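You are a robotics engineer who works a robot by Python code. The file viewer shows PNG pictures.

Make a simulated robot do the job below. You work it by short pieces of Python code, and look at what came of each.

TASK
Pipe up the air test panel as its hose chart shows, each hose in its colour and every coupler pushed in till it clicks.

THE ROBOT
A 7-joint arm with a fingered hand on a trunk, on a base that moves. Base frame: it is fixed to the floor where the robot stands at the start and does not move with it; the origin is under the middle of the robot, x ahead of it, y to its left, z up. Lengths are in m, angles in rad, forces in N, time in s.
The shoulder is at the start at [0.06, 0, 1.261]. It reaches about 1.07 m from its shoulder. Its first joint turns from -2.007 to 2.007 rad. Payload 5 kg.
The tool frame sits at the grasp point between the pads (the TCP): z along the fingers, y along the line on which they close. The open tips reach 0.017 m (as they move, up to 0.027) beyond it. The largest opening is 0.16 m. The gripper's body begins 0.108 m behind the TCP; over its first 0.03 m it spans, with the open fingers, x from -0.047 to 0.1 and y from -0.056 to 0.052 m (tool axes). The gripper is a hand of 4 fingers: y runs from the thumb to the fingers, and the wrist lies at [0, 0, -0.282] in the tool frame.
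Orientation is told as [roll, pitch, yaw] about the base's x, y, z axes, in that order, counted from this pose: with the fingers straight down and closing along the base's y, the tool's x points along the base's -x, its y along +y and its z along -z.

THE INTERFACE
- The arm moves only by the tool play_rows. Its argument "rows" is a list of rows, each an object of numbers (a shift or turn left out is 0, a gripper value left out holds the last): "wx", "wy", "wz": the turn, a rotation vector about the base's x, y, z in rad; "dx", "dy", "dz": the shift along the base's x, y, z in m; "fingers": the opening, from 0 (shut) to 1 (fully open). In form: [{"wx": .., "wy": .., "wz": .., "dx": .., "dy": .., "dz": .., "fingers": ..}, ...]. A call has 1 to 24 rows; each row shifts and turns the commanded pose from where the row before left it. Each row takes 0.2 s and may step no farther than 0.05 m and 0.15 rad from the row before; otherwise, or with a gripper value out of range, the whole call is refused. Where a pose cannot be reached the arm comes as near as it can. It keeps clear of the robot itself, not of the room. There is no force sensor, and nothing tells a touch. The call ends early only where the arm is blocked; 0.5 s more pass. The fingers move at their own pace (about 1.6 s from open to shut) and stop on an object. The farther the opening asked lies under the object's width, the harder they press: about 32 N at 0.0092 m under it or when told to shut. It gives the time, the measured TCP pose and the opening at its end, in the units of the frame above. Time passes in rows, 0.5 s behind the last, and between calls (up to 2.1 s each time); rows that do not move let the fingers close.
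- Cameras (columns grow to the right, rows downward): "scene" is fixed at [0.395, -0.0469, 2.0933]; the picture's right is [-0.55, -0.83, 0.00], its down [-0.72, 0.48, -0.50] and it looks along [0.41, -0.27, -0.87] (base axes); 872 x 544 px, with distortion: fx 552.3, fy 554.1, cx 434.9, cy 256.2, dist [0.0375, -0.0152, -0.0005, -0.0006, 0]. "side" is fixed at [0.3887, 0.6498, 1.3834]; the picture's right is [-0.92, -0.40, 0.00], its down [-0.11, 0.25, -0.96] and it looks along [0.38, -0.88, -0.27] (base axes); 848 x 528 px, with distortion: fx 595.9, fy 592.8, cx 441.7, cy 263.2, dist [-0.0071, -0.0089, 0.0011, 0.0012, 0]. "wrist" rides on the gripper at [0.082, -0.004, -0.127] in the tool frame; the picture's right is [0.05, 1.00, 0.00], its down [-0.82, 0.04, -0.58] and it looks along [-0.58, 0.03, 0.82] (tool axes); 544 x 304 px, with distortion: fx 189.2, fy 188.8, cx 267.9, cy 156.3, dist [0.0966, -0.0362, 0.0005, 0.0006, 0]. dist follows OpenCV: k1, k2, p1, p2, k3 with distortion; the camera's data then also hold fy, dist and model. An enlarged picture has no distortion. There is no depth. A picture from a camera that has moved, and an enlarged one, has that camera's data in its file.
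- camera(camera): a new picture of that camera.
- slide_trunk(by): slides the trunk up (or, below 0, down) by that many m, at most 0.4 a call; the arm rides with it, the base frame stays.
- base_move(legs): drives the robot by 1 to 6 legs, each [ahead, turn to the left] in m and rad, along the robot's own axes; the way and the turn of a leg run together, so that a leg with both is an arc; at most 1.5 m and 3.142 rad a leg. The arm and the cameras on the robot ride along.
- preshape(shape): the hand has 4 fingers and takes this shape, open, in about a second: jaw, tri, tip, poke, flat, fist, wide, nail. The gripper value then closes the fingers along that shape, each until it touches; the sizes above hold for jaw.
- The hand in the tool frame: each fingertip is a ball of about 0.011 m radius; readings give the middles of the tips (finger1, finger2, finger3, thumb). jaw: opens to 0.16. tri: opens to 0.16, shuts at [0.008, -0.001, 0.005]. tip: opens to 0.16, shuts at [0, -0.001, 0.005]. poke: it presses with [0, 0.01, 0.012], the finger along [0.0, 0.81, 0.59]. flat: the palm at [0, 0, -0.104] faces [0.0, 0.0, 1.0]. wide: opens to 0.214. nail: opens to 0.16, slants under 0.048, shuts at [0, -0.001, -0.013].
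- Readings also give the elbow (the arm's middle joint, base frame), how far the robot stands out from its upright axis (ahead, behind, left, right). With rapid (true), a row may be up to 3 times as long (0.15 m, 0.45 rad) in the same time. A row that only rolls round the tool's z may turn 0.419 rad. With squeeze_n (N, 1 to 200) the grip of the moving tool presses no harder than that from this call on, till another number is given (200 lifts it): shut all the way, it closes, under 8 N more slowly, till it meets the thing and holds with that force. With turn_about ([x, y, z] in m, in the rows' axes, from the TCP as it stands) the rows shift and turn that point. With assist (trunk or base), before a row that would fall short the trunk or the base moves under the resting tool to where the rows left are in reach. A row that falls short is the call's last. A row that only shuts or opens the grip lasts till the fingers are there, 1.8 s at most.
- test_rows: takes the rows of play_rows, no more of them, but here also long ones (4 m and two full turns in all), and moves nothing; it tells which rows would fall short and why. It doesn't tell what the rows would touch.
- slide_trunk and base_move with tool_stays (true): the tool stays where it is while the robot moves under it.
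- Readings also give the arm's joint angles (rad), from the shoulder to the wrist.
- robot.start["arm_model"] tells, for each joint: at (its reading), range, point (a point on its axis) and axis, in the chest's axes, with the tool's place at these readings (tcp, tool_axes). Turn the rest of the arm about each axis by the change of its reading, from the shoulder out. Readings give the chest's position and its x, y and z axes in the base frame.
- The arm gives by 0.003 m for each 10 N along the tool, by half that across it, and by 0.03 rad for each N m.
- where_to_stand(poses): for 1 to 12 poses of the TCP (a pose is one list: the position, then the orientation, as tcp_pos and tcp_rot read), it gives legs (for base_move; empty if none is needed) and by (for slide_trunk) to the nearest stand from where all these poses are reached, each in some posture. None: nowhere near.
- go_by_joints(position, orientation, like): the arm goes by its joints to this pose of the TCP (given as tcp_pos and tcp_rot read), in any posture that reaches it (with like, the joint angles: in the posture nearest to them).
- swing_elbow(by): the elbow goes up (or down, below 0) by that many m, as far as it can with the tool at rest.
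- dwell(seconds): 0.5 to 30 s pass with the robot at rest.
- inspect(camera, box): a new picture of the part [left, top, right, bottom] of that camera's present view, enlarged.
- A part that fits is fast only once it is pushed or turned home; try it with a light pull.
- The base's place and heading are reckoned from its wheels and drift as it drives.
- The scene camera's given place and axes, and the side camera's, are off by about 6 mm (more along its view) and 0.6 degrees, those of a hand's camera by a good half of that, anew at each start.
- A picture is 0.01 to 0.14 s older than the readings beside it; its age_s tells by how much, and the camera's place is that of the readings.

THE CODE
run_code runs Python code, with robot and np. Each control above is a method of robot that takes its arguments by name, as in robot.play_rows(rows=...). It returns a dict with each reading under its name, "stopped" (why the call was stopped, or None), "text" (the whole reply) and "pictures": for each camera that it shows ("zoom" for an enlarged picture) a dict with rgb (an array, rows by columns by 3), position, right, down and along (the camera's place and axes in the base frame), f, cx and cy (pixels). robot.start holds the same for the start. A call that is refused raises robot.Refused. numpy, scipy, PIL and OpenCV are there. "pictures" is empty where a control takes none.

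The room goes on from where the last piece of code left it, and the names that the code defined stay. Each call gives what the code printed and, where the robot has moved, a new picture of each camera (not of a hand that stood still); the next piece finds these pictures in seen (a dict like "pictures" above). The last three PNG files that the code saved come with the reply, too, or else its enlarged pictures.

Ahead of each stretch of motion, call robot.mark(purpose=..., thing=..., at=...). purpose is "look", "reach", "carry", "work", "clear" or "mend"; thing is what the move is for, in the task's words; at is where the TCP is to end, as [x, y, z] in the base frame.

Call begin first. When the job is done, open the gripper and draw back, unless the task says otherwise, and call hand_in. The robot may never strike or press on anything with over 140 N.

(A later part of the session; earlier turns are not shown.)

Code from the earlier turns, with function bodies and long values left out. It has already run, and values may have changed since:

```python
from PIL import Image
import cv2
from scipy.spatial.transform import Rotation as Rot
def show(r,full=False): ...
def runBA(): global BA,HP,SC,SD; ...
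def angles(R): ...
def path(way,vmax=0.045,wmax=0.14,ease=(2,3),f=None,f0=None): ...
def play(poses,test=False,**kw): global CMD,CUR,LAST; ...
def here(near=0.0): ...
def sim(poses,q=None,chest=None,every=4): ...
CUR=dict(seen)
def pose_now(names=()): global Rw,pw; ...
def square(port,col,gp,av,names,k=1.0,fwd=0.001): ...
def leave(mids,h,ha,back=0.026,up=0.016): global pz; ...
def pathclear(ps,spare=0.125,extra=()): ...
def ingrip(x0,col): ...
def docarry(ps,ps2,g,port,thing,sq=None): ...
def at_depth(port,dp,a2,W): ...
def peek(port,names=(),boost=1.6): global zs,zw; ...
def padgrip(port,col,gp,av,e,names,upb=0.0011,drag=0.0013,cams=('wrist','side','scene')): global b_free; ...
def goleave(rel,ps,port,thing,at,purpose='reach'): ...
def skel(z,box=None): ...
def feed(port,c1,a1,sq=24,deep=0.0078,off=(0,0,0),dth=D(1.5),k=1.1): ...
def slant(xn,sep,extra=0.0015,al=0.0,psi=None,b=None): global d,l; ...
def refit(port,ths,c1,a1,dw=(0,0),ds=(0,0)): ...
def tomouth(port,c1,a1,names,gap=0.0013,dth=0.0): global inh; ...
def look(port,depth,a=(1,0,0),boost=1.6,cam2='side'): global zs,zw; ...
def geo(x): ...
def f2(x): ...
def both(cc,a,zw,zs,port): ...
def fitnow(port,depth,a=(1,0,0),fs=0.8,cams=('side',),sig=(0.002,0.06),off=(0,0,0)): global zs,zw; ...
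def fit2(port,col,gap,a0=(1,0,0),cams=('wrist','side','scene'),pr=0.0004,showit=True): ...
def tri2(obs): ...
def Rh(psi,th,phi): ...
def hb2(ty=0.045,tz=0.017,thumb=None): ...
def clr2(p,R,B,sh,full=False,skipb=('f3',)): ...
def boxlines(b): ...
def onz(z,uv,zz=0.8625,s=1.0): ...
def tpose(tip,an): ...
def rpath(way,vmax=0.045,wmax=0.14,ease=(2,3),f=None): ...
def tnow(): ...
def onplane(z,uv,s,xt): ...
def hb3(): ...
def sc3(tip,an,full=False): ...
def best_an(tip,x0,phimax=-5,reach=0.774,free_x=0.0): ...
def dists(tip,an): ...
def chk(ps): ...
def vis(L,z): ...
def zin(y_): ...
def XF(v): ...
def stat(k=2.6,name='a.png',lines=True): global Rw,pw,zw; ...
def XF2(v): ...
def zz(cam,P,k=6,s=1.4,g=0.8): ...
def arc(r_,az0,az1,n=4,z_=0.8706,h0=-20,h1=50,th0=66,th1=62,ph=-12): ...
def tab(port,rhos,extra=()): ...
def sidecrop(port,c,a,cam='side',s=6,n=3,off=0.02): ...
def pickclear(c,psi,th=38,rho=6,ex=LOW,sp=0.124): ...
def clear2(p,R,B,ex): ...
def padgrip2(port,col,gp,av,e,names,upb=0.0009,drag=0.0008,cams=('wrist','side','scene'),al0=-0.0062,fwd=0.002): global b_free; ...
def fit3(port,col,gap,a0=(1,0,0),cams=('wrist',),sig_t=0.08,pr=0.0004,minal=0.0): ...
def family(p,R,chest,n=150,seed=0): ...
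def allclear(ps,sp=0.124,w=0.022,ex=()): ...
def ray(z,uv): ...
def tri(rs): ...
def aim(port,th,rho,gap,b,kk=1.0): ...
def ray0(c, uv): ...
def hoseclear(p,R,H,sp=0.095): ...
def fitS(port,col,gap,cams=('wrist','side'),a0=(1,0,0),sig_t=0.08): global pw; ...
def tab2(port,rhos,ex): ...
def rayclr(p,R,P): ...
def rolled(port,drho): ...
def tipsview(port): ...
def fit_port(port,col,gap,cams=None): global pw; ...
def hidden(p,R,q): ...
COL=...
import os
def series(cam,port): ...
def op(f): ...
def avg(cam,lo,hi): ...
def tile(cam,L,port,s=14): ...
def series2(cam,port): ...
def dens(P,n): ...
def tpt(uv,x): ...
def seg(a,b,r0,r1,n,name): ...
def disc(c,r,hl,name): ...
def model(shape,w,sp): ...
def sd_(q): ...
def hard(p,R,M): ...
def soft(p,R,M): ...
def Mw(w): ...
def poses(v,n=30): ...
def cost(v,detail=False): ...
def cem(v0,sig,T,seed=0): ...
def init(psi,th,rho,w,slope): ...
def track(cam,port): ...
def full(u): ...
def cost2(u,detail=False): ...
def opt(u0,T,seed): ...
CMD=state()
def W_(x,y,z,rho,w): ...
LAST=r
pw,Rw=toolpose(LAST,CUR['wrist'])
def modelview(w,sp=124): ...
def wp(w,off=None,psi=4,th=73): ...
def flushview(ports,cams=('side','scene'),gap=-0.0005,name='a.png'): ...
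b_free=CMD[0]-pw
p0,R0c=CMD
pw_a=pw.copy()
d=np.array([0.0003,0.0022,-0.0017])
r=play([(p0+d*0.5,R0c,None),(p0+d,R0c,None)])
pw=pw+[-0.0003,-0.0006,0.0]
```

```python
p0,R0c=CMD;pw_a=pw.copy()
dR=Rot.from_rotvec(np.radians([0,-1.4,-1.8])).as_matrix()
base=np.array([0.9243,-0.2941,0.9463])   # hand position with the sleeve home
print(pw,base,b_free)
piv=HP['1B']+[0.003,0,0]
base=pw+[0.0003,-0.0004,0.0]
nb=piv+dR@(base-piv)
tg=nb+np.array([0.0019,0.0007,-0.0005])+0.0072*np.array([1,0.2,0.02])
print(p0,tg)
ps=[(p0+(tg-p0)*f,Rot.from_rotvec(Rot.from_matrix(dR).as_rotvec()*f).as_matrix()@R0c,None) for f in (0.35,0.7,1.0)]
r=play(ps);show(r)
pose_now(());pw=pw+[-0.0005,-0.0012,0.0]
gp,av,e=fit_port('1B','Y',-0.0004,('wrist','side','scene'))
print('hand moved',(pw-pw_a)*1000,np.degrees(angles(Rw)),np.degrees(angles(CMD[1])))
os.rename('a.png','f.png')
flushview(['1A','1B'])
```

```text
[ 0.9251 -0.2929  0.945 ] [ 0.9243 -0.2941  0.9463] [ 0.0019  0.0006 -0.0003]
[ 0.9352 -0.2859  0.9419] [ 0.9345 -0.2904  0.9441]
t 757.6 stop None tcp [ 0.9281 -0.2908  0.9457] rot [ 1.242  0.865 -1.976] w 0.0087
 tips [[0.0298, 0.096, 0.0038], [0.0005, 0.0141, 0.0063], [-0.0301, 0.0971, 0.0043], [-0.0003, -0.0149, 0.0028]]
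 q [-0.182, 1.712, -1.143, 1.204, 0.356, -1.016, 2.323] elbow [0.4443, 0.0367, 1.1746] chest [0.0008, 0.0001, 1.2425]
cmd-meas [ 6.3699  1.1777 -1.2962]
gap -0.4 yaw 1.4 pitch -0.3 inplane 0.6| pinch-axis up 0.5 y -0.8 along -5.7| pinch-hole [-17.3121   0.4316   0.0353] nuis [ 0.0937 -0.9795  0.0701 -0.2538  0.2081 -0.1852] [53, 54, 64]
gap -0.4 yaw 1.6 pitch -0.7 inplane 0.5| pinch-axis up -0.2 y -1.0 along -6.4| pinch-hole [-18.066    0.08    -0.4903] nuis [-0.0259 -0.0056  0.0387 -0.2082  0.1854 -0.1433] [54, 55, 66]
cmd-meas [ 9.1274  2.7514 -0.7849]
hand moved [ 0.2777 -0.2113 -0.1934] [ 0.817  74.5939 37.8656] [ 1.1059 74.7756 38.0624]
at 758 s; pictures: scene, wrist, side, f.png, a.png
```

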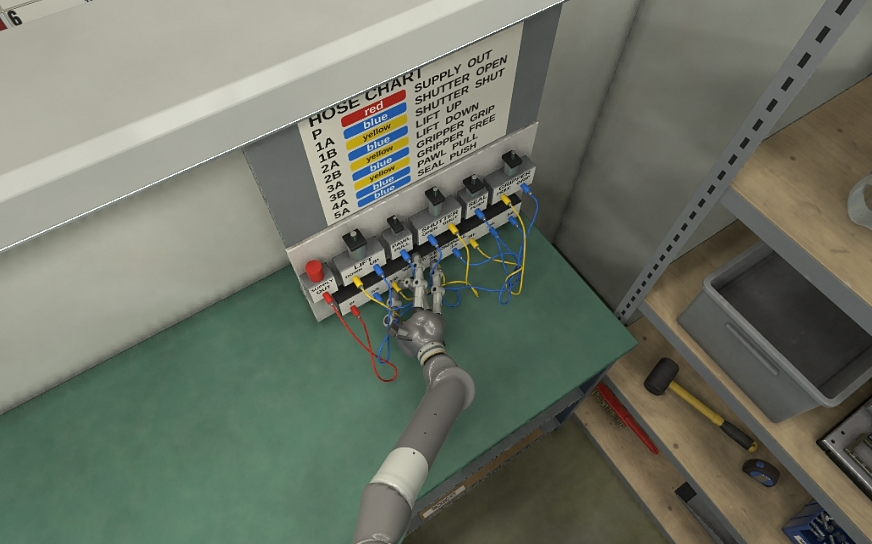

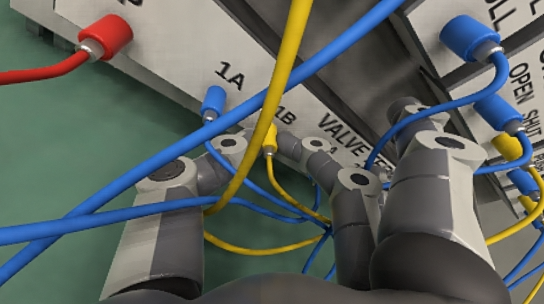

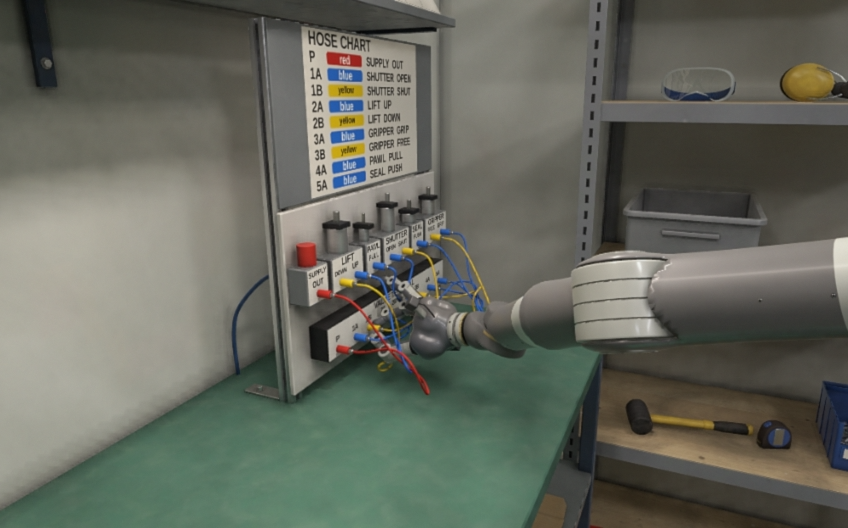

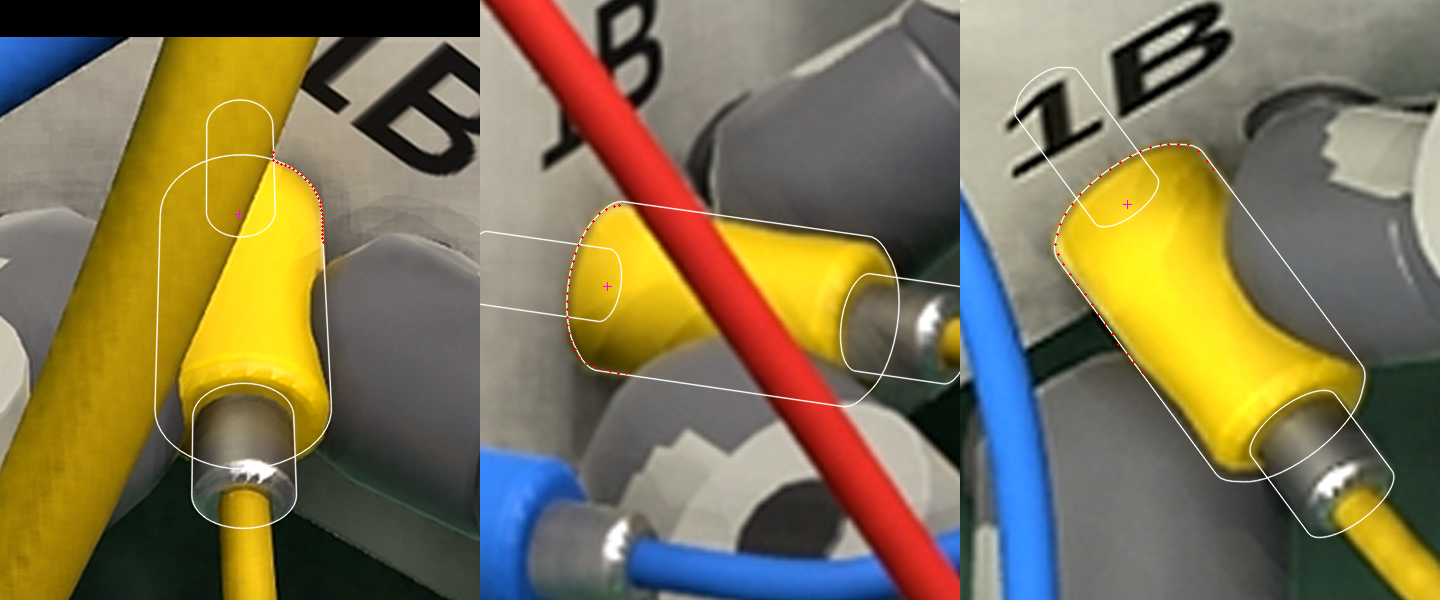

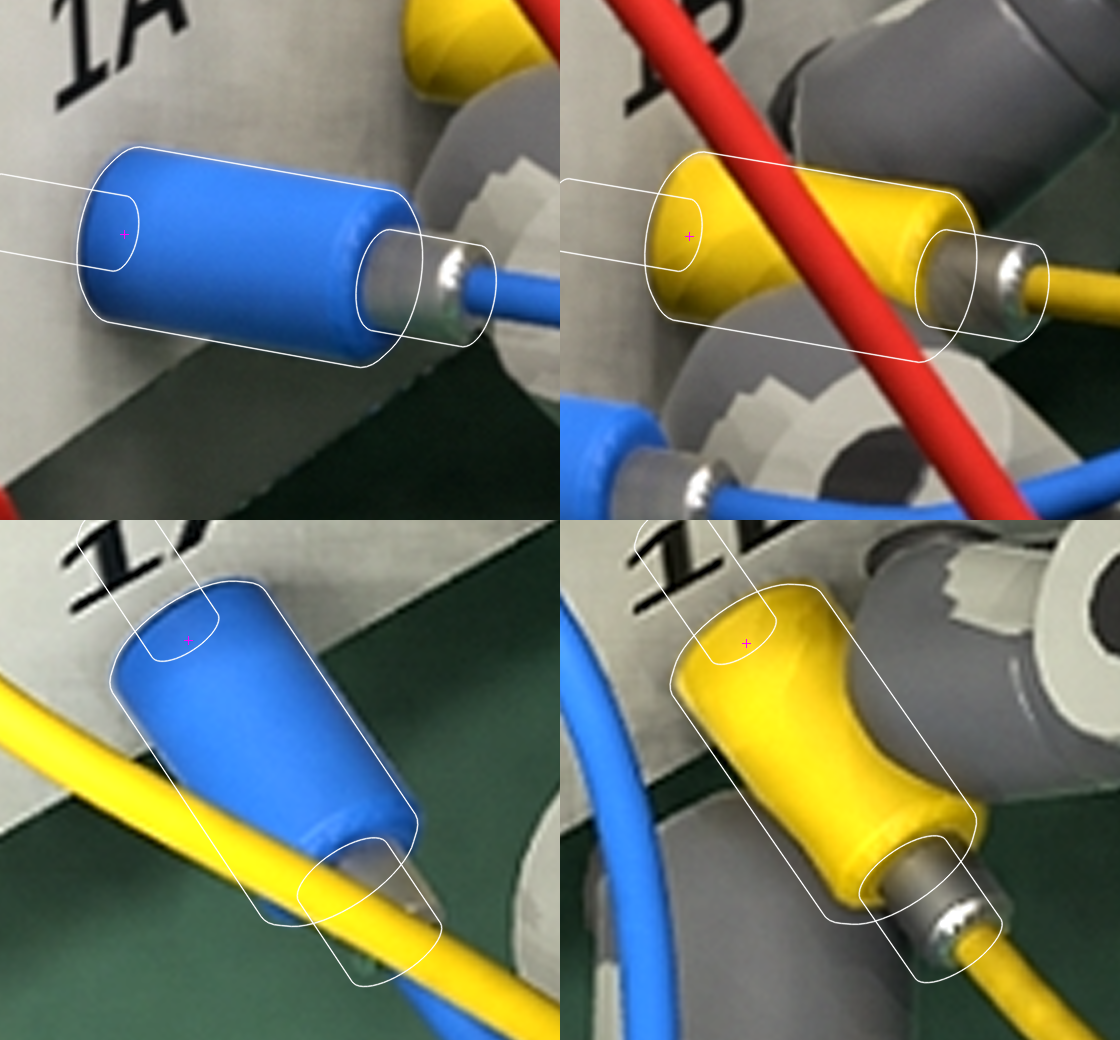

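```python
p0,R0c=CMD;pw_a=pw.copy()
pz=pw+np.array([0.0019,0.0007,-0.0005])+[-0.0018,0,0]
robot.mark(purpose='work',thing='light pull on the coupler in 1B',at=(pw+[-0.002,0,0]).tolist())
r=play([((p0+pz)/2,R0c,None),(pz,R0c,None),(pz-0.002*np.array([1,0.15,0.02]),R0c,None),(pz-0.0038*np.array([1,0.15,0.02]),R0c,None)]);show(r)
pose_now(());pw=pw+[-0.0005,-0.0012,0.0]
gp,av,e=fit_port('1B','Y',-0.0004,('wrist','side','scene'))
print('hand moved',(pw-pw_a)*1000)
os.rename('a.png','f.png')
flushview(['1A','1B'])
```

```text
t 758.7 stop None tcp [ 0.9266 -0.2919  0.9453] rot [ 1.247  0.868 -1.967] w 0.0085
 tips [[0.0298, 0.096, 0.0038], [0.0005, 0.0141, 0.0063], [-0.0301, 0.0971, 0.0043], [-0.0003, -0.0149, 0.0028]]
 q [-0.182, 1.705, -1.134, 1.216, 0.36, -1.038, 2.323] elbow [0.4414, 0.0354, 1.1771] chest [0.0026, -0.0005, 1.2443]
cmd-meas [-5.3431 -1.0844 -0.3537]
gap -0.4 yaw 1.9 pitch -0.3 inplane 0.9| pinch-axis up -0.1 y -1.1 along -6.8| pinch-hole [-18.4189   0.1074  -0.6767] nuis [-0.4365 -0.3726  0.0626 -0.2893  0.1868 -0.1602] [74, 58, 67]
gap -0.3 yaw 1.7 pitch -0.4 inplane 0.8| pinch-axis up -0.4 y -0.7 along -7.0| pinch-hole [-18.6915  -0.3863  -0.5706] nuis [-0.0022 -0.0075  0.0553 -0.2914  0.1881 -0.1519] [74, 57, 67]
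cmd-meas [-3.0648  0.6142 -0.4576]
hand moved [-0.6352 -0.4842 -0.1184]
at 759 s; pictures: scene, wrist, side, f.png, a.png
```

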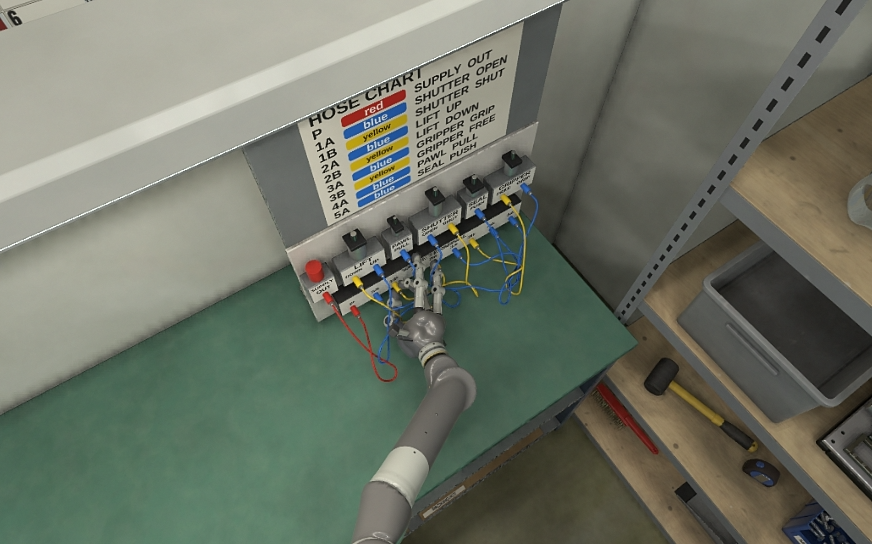

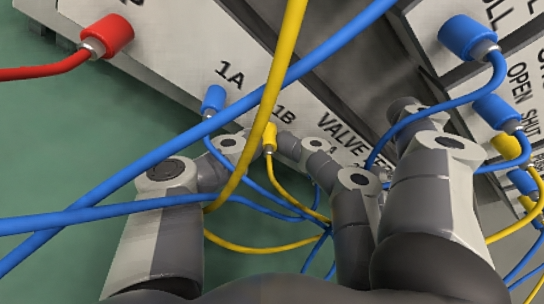

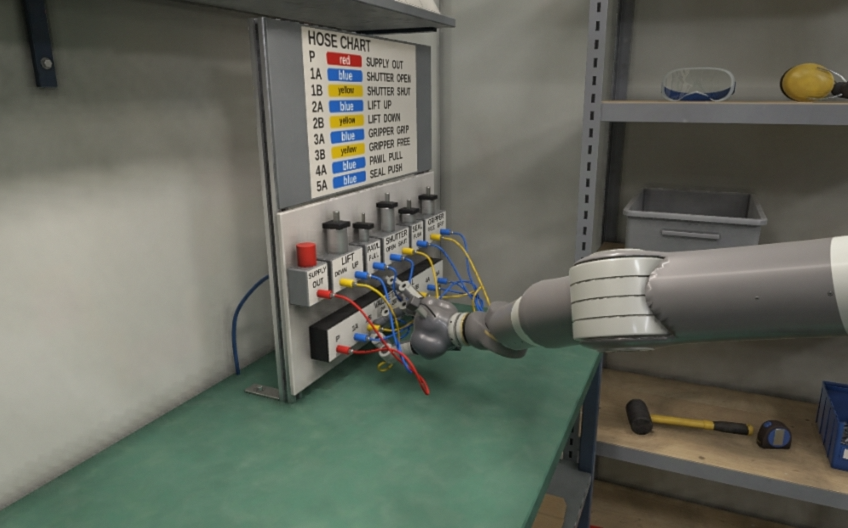

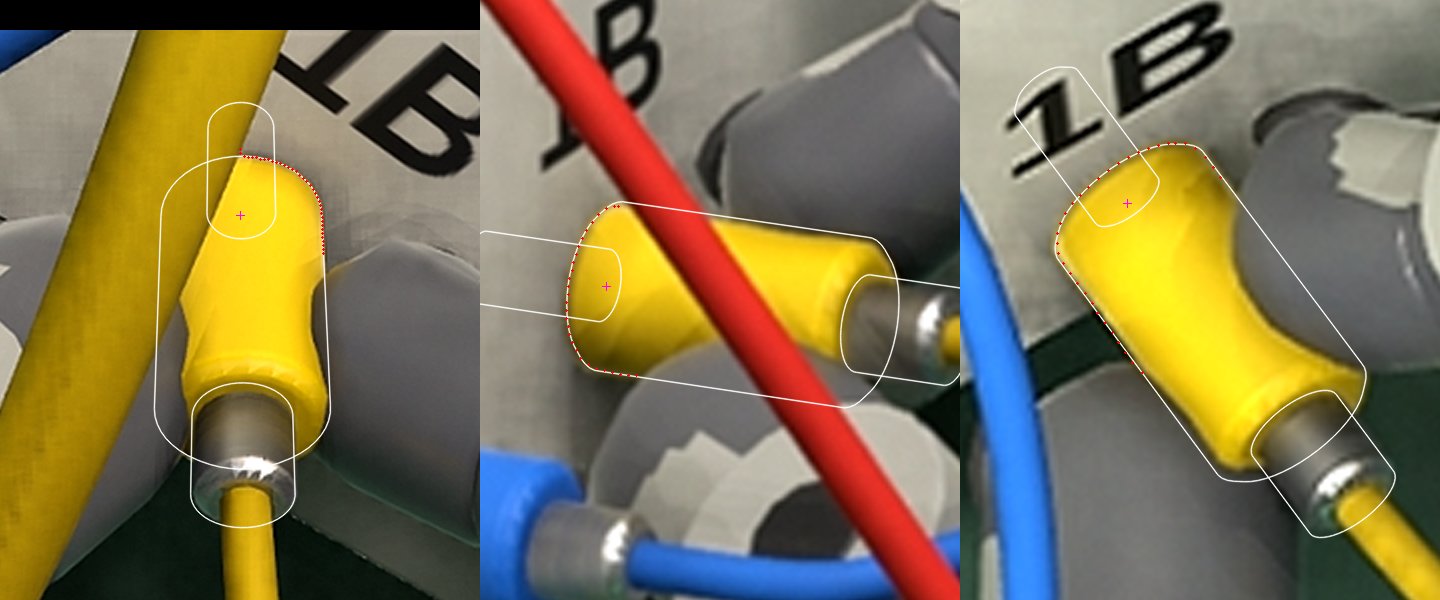

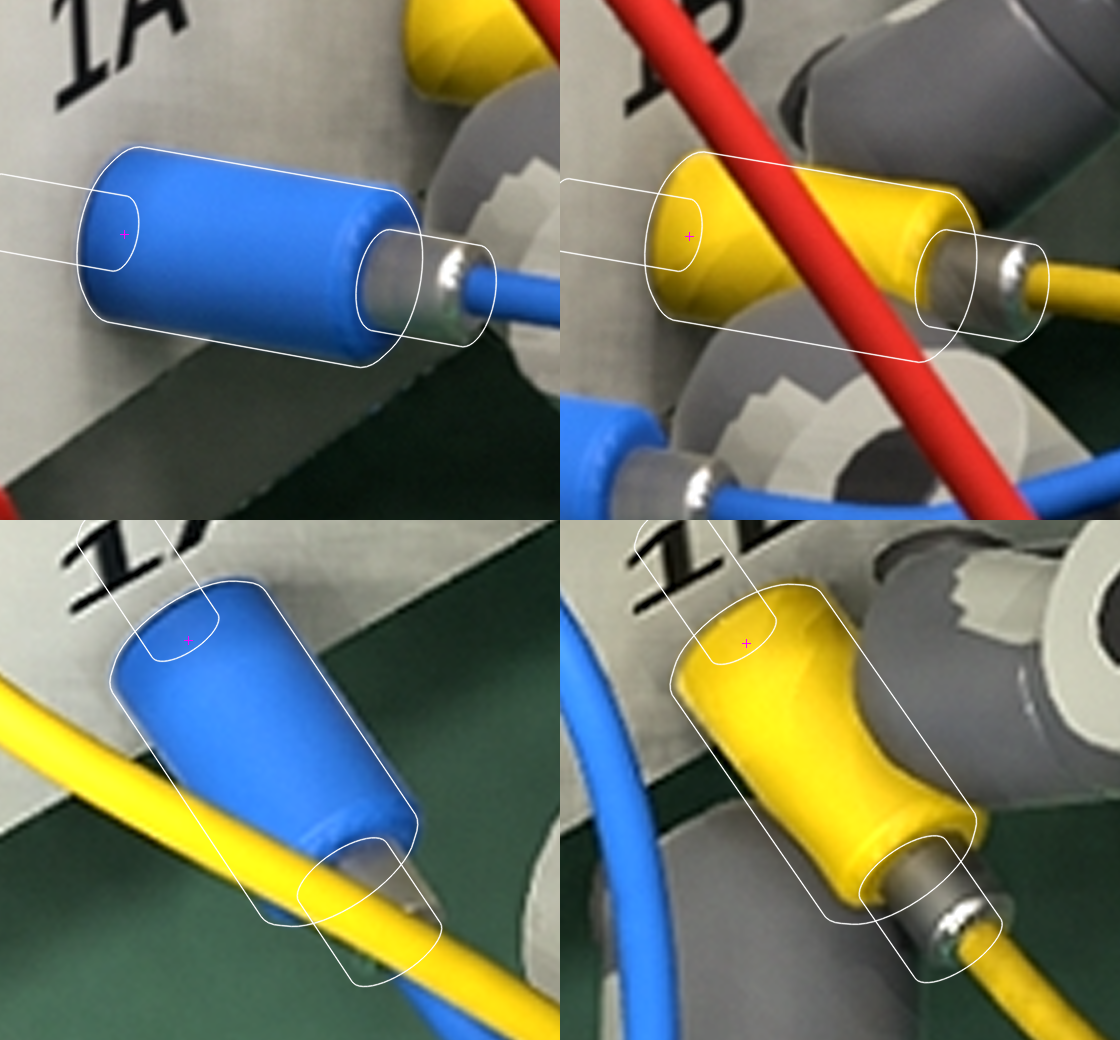

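```python
p0,R0c=CMD
pn=pw+np.array([0.0019,0.0007,-0.0005])+[0.0003,0,0]
OFF=np.array([0.0019,0.0008,-0.0006])
robot.mark(purpose='clear',thing='yellow coupler in port 1B',at=[0.66,-0.30,1.03])
ps=[(pn,R0c,None),(pn,R0c,26/160),
    wp((0.9215,-0.2928,0.9457,38,38),psi=2,th=74.2),wp((0.918,-0.2912,0.9455,37.8,50),psi=3,th=73.6),wp((0.915,-0.289,0.946,37.5,62)),wp((0.910,-0.2865,0.946,37.2,76)),wp((0.903,-0.2835,0.946,37,88)),wp((0.892,-0.2822,0.949,37.4,92))]
for p,R,f in ps[1:]: print(hard(p-OFF,R,Mw(f*160)))
r=play(ps);show(r)
pose_now(())
modelview(90)
Image.fromarray(cv2.resize(CUR['wrist']['rgb'],None,fx=2,fy=2,interpolation=cv2.INTER_CUBIC)).save('w.png')
```

```text
(6.0, 'thk', '1A')
(5.4, 'thk', '1A')
(7.2, 'thk', '1A')
(10.1, 'thk', '1A')
(13.6, 'th', '1A')
(19.1, 'th', '1A')
(24.2, 'th', '1A')
t 761.4 stop None tcp [ 0.8951 -0.2802  0.9479] rot [ 1.201  0.865 -1.97 ] w 0.0913
 tips [[0.0299, 0.1245, -0.0135], [-0.0001, 0.0556, 0.0066], [-0.0293, 0.1248, -0.0156], [0.0009, -0.058, 0.005]]
 q [-0.229, 1.672, -1.114, 1.36, 0.344, -1.162, 2.379] elbow [0.4422, 0.0581, 1.1916] chest [0.0033, -0.0006, 1.2487]
cmd-meas [-0.8389 -1.1745  0.714 ]
Traceback (most recent call last):
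  File "code459", line 10, in <module>
    modelview(90)
    ~~~~~~~~~^^^^
  File "code429", line 14, in modelview
    u=pxs(z,X)[0];cv2.circle(im,(int((u[0]+.5)*s),int((u[1]+.5)*s)),int(rr*z['f']/((X-z['position'])@z['along'])*s),(255,0,255),1)
      ~~~^^^^^
  File "code24", line 9, in pxs
    def pxs(z,P): return pn(z,P)*z['f']+np.array([z['cx'],z['cy']])
                         ~~^^^^^
TypeError: 'numpy.ndarray' object is not callable
at 762 s; pictures: scene, wrist, side, 3051_zoom.png
```

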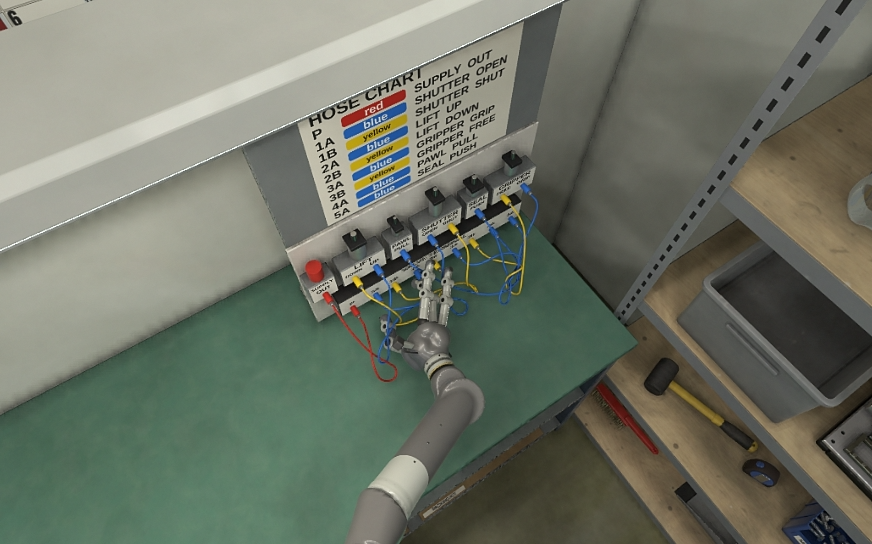

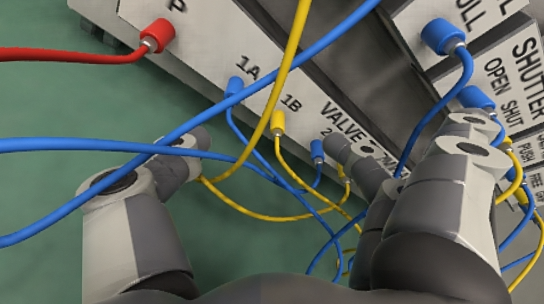

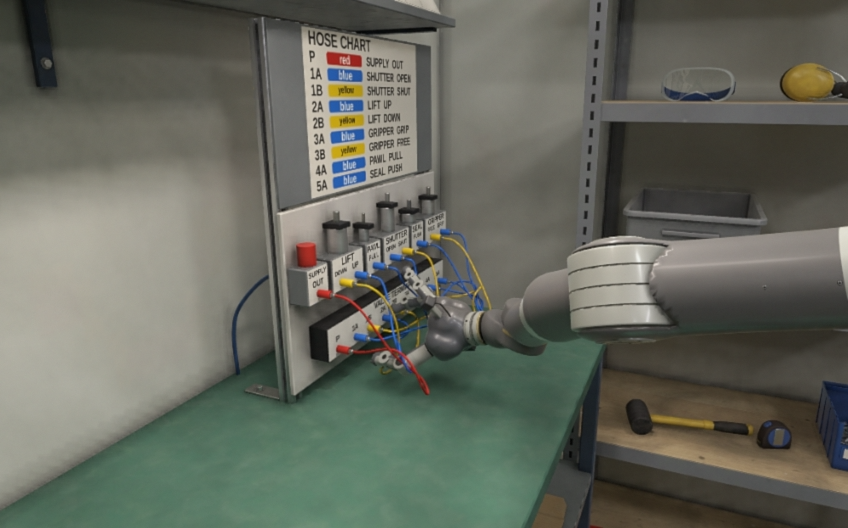

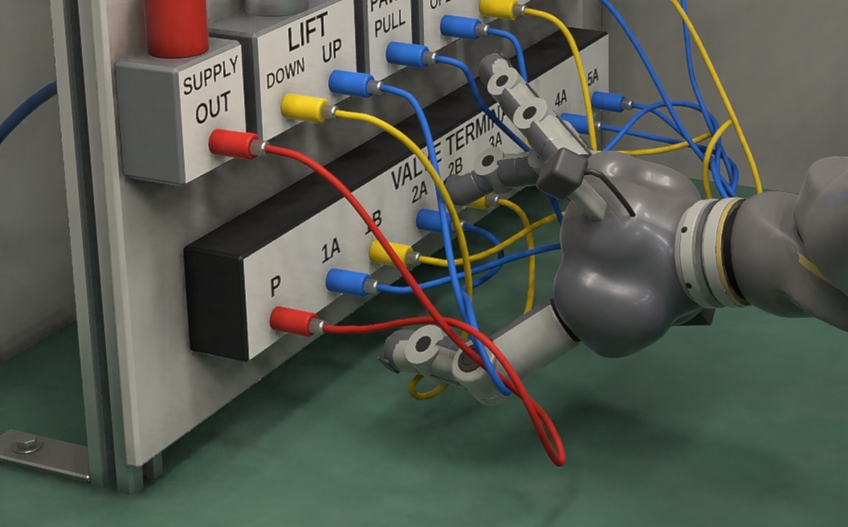

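```python
def pn(z,P):
    d=np.atleast_2d(np.array(P,float))-z['position'];w=d@z['along']
    return np.stack([d@z['right']/w,d@z['down']/w],1)
T=np.array(LAST['fingertips']);Pw=pw+T@Rw.T
Pf=(Pw[0]+Pw[2])/2
c=zz('side',Pf+[0,0.02,0.0],6,1.0);d=zz('scene',Pf,6,1.0)
a=zz('side',Pw[3]+[-0.02,0,0],6,1.0);b=zz('scene',Pw[3]+[-0.02,0,0],6,1.0)
Image.fromarray(np.hstack([np.vstack([a[:, :840],b[:, :840]]),np.vstack([c[:, :840],d[:, :840]])])).save('b.png')
print('1B',end=' ');_=fit3('1B','Y',-0.0005,(1,0,0),('side','scene'),sig_t=0.03)
Image.fromarray(cv2.resize(CUR['wrist']['rgb'],None,fx=2,fy=2,interpolation=cv2.INTER_CUBIC)).save('w.png')
```

```text
1B gap -0.4 yaw 1.8 pitch 2.5 inplane 3.1| pinch-axis up 12.4 y -9.9 along -35.3| pinch-hole [-47.4908  13.8367   1.7131] nuis [ 0.1293 -0.2824  0.1433 -0.1585] [129, 134]
at 762 s; pictures: b.png, a.png, w.png
```

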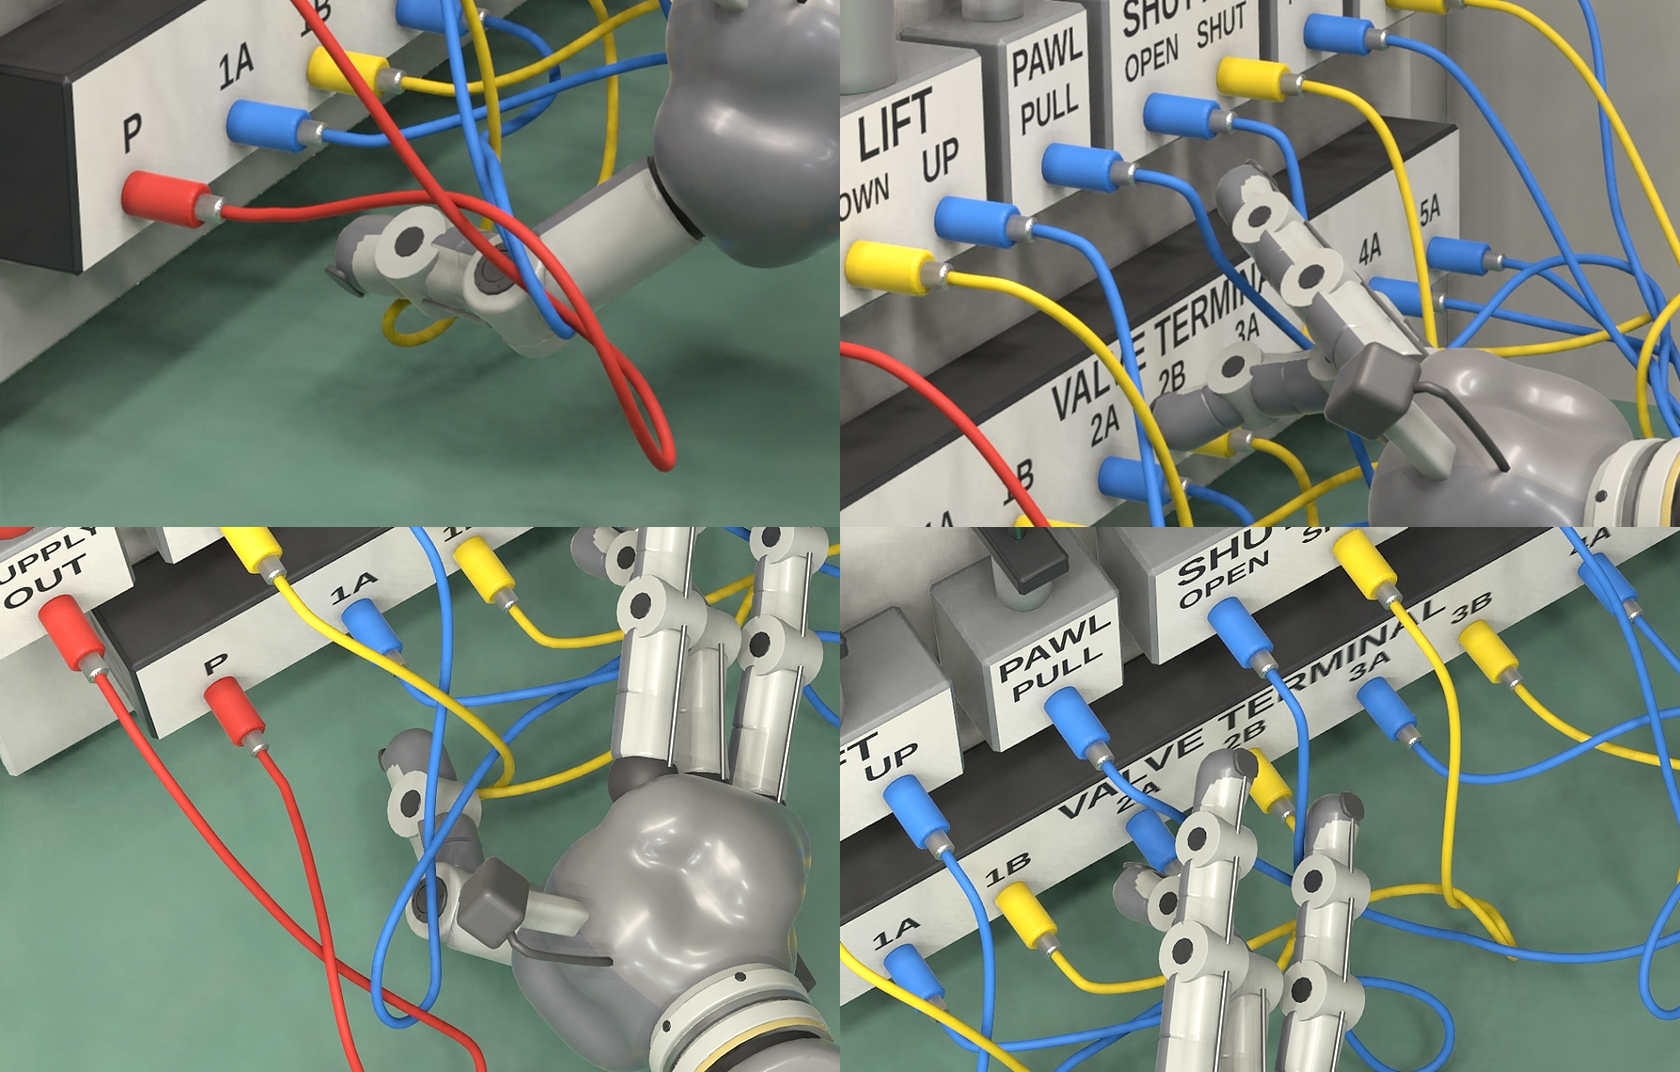

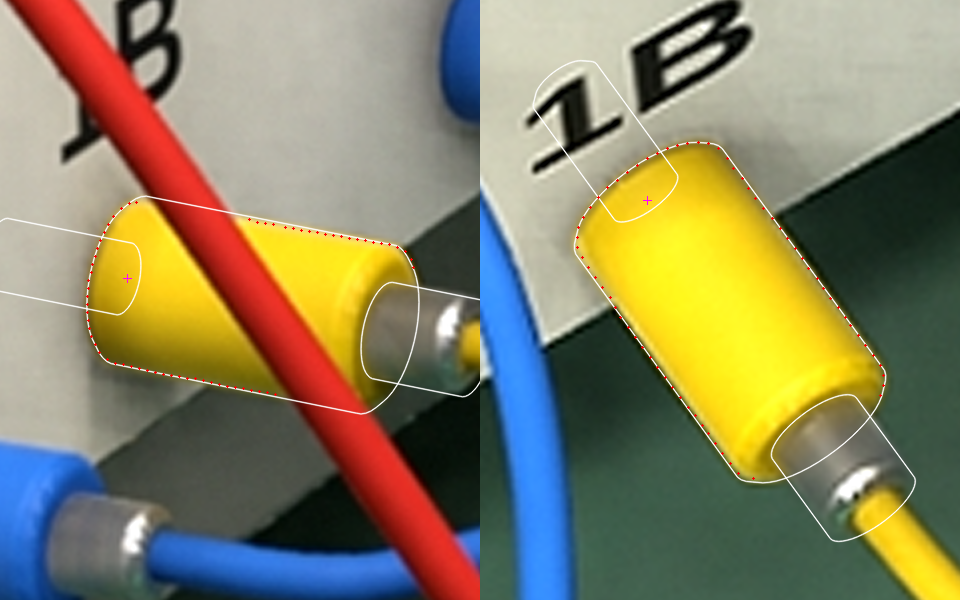

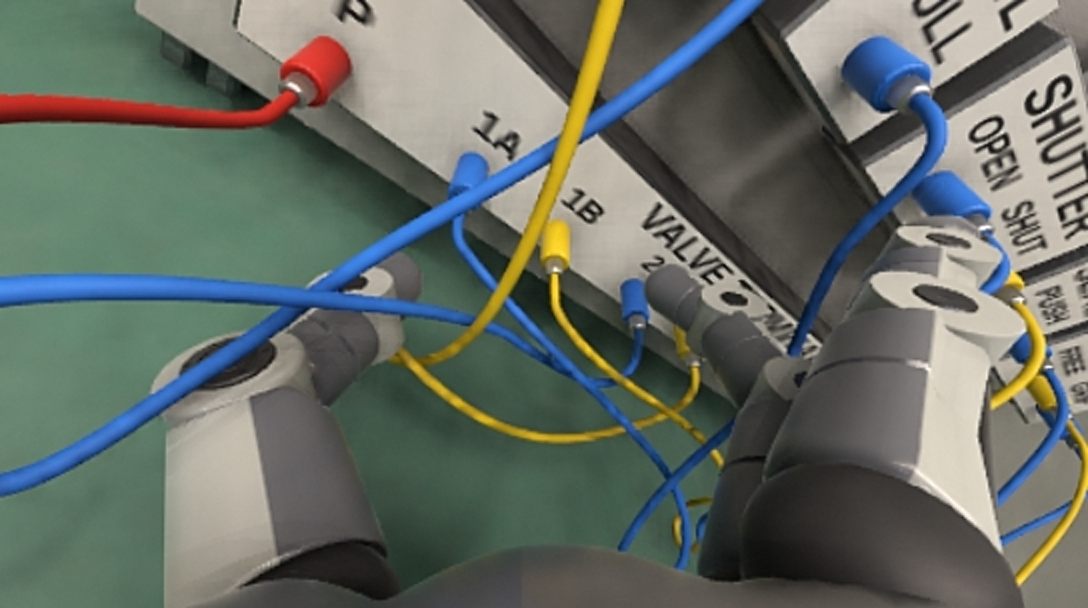

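```python
ps=[wp((0.885,-0.2816,0.951,38,94)),wp((0.875,-0.281,0.955,39,96)),wp((0.861,-0.2805,0.961,40.5,96)),wp((0.846,-0.281,0.966,42,96)),wp((0.831,-0.283,0.970,43,96)),wp((0.815,-0.287,0.975,44,94)),wp((0.80,-0.292,0.981,44.5,90)),wp((0.788,-0.295,0.986,44.5,88))]
for p,R,f in ps: print(hard(p-OFF,R,Mw(f*160)),soft(p-OFF,R,Mw(f*160)))
r=play(ps);show(r)
pose_now(())
modelview(88)
Image.fromarray(cv2.resize(CUR['wrist']['rgb'],None,fx=2,fy=2,interpolation=cv2.INTER_CUBIC)).save('w.png')
```

```text
(28.6, 'th', '1A') {'PULL': (10, 'f12'), 'OPEN': (7, 'f32')}
(35.0, 'thm', 'bench') {'UP': (1, 'th3'), '2B': (2, 'th2'), 'PULL': (9, 'f32'), 'OPEN': (12, 'f32')}
(39.2, 'thm', 'bench') {'UP': (0, 'th3'), '2B': (9, 'thk'), 'PULL': (4, 'f3k'), 'OPEN': (3, 'f3')}
(42.5, 'thm', 'bench') {'2B': (7, 'th')}
(45.4, 'thm', 'bench') {'2B': (6, 'th')}
(49.7, 'thm', 'bench') {}
(56.0, 'thm', 'bench') {}
(61.5, 'thm', 'bench') {}
t 763.8 stop None tcp [ 0.7915 -0.2952  0.9842] rot [ 1.282  0.752 -1.914] w 0.0828
 tips [[0.0296, 0.1218, -0.0115], [-0.0008, 0.051, 0.0078], [-0.0295, 0.1198, -0.0109], [-0.0005, -0.0548, 0.0044]]
 q [-0.321, 1.599, -1.108, 1.752, 0.466, -1.487, 2.368] elbow [0.437, 0.0903, 1.2195] chest [0.0029, -0.0, 1.2466]
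cmd-meas [-1.8574  1.3241  1.0414]
at 764 s; pictures: scene, wrist, side, a.png, w.png
```

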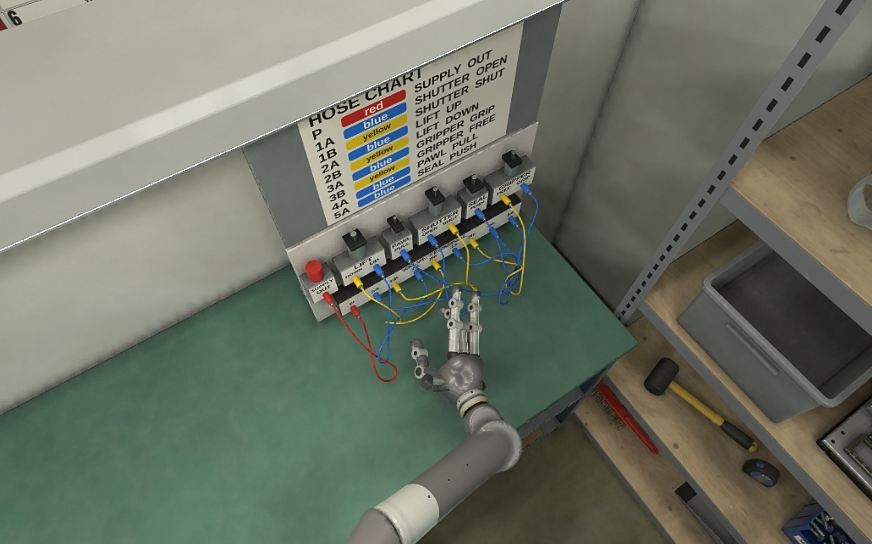

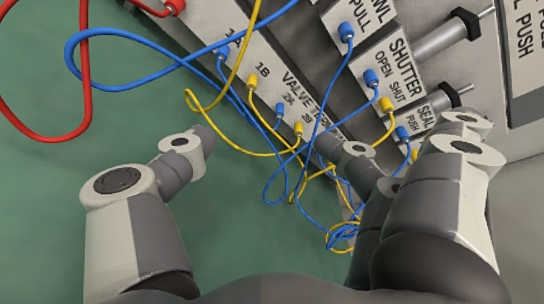

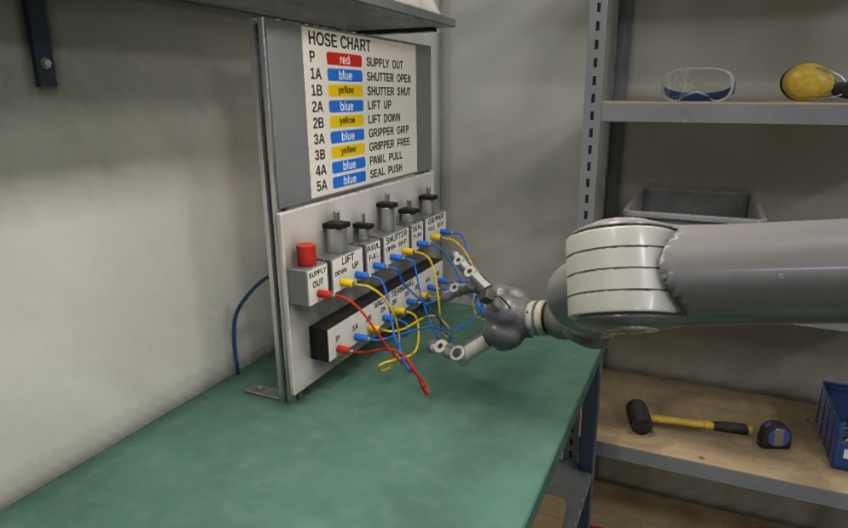

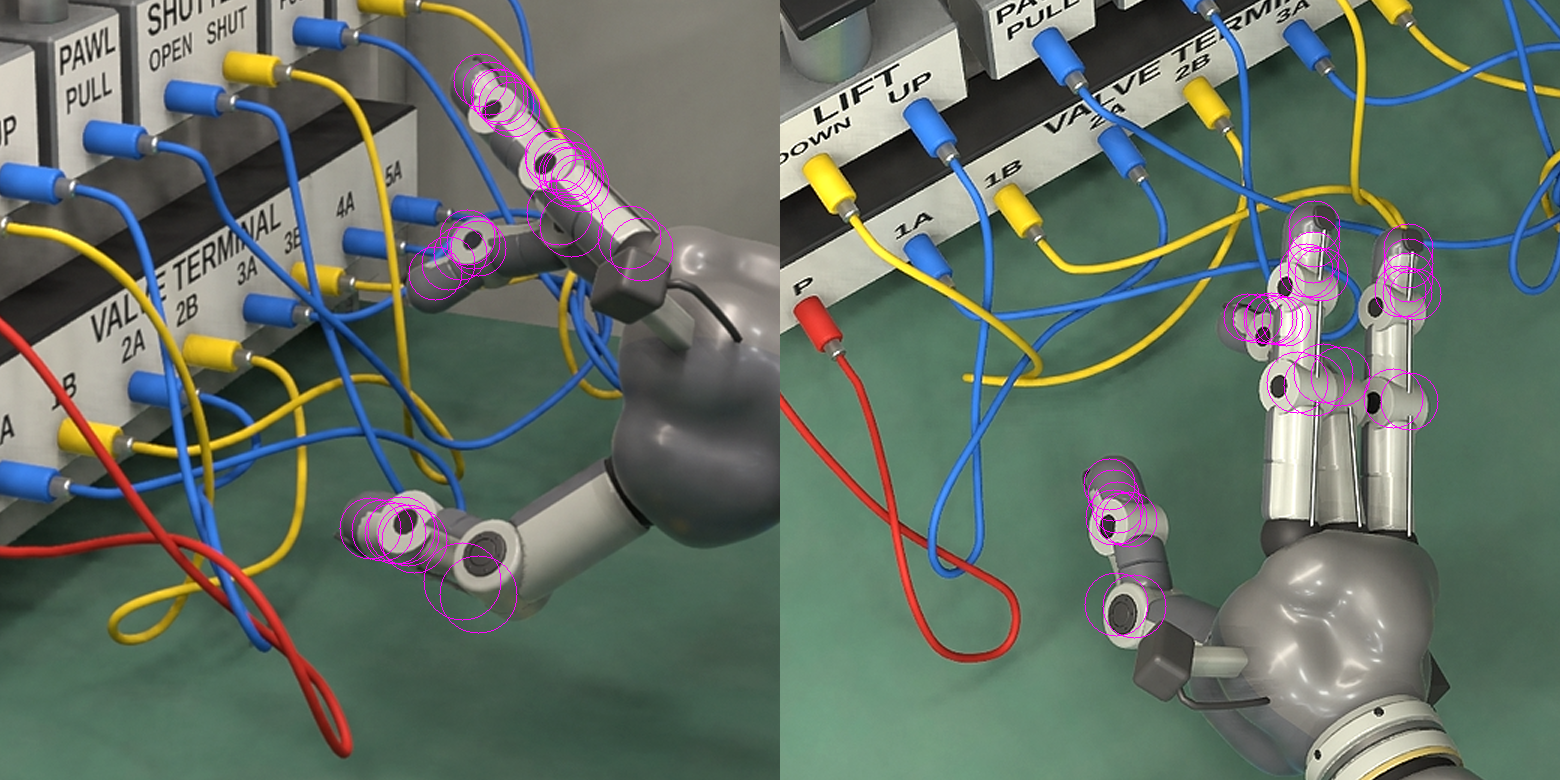

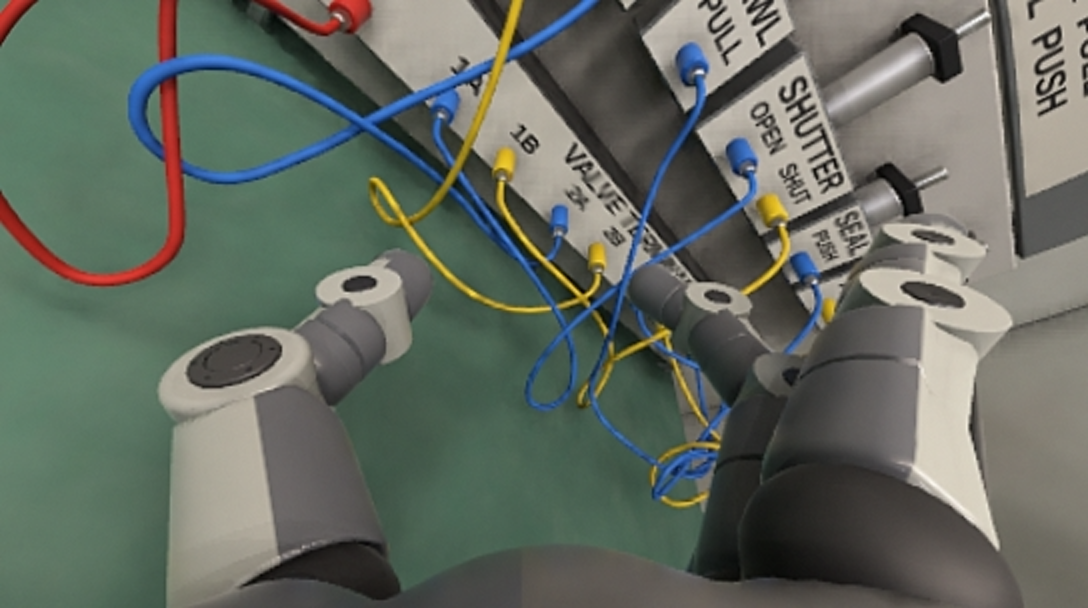

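```python
way=[here(),(np.array([0.74,-0.297,1.002]),np.radians([4,71,44.5])),(np.array([0.68,-0.30,1.03]),np.radians([4,66,44.5]))]
ps=path(way,f=1.0,vmax=0.035)
print(len(ps));play(ps,test=True);sim(ps,every=1)
for p,R,f in ps: print(hard(p,R,Mw(160)))
```

```text
6
every row is in reach
fingertips at the last pose, as now bent (base frame): [[0.686, -0.364, 1.138], [0.689, -0.337, 1.063], [0.665, -0.403, 1.097], [0.681, -0.261, 0.99]]
0 [-0.33  1.59 -1.11  1.79  0.47 -1.52  2.38] 0.0 elbow [0.44 0.09 1.22] wrist [ 0.51 -0.26  1.05]
1 [-0.35  1.56 -1.11  1.86  0.47 -1.57  2.39] 0.0 elbow [0.44 0.1  1.23] wrist [ 0.49 -0.25  1.06]
2 [-0.37  1.52 -1.12  1.97  0.45 -1.62  2.42] 0.0 elbow [0.44 0.11 1.25] wrist [ 0.46 -0.25  1.08]
3 [-0.39  1.5  -1.13  2.05  0.43 -1.64  2.43] 0.0 elbow [0.43 0.11 1.26] wrist [ 0.44 -0.24  1.09]
4 [-0.41  1.48 -1.15  2.1   0.4  -1.65  2.44] 0.0 elbow [0.43 0.12 1.27] wrist [ 0.42 -0.24  1.11]
5 [-0.42  1.47 -1.16  2.13  0.39 -1.65  2.45] 0.0 elbow [0.43 0.12 1.27] wrist [ 0.42 -0.24  1.11]
(47.5, 'thm', 'bench')
(55.0, 'thm', 'bench')
(68.3, 'thm', 'bench')
(80.0, 'thm', 'bench')
(87.8, 'th', 'bench')
(91.7, 'th', 'bench')
at 764 s; pictures: scene, wrist, side
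```

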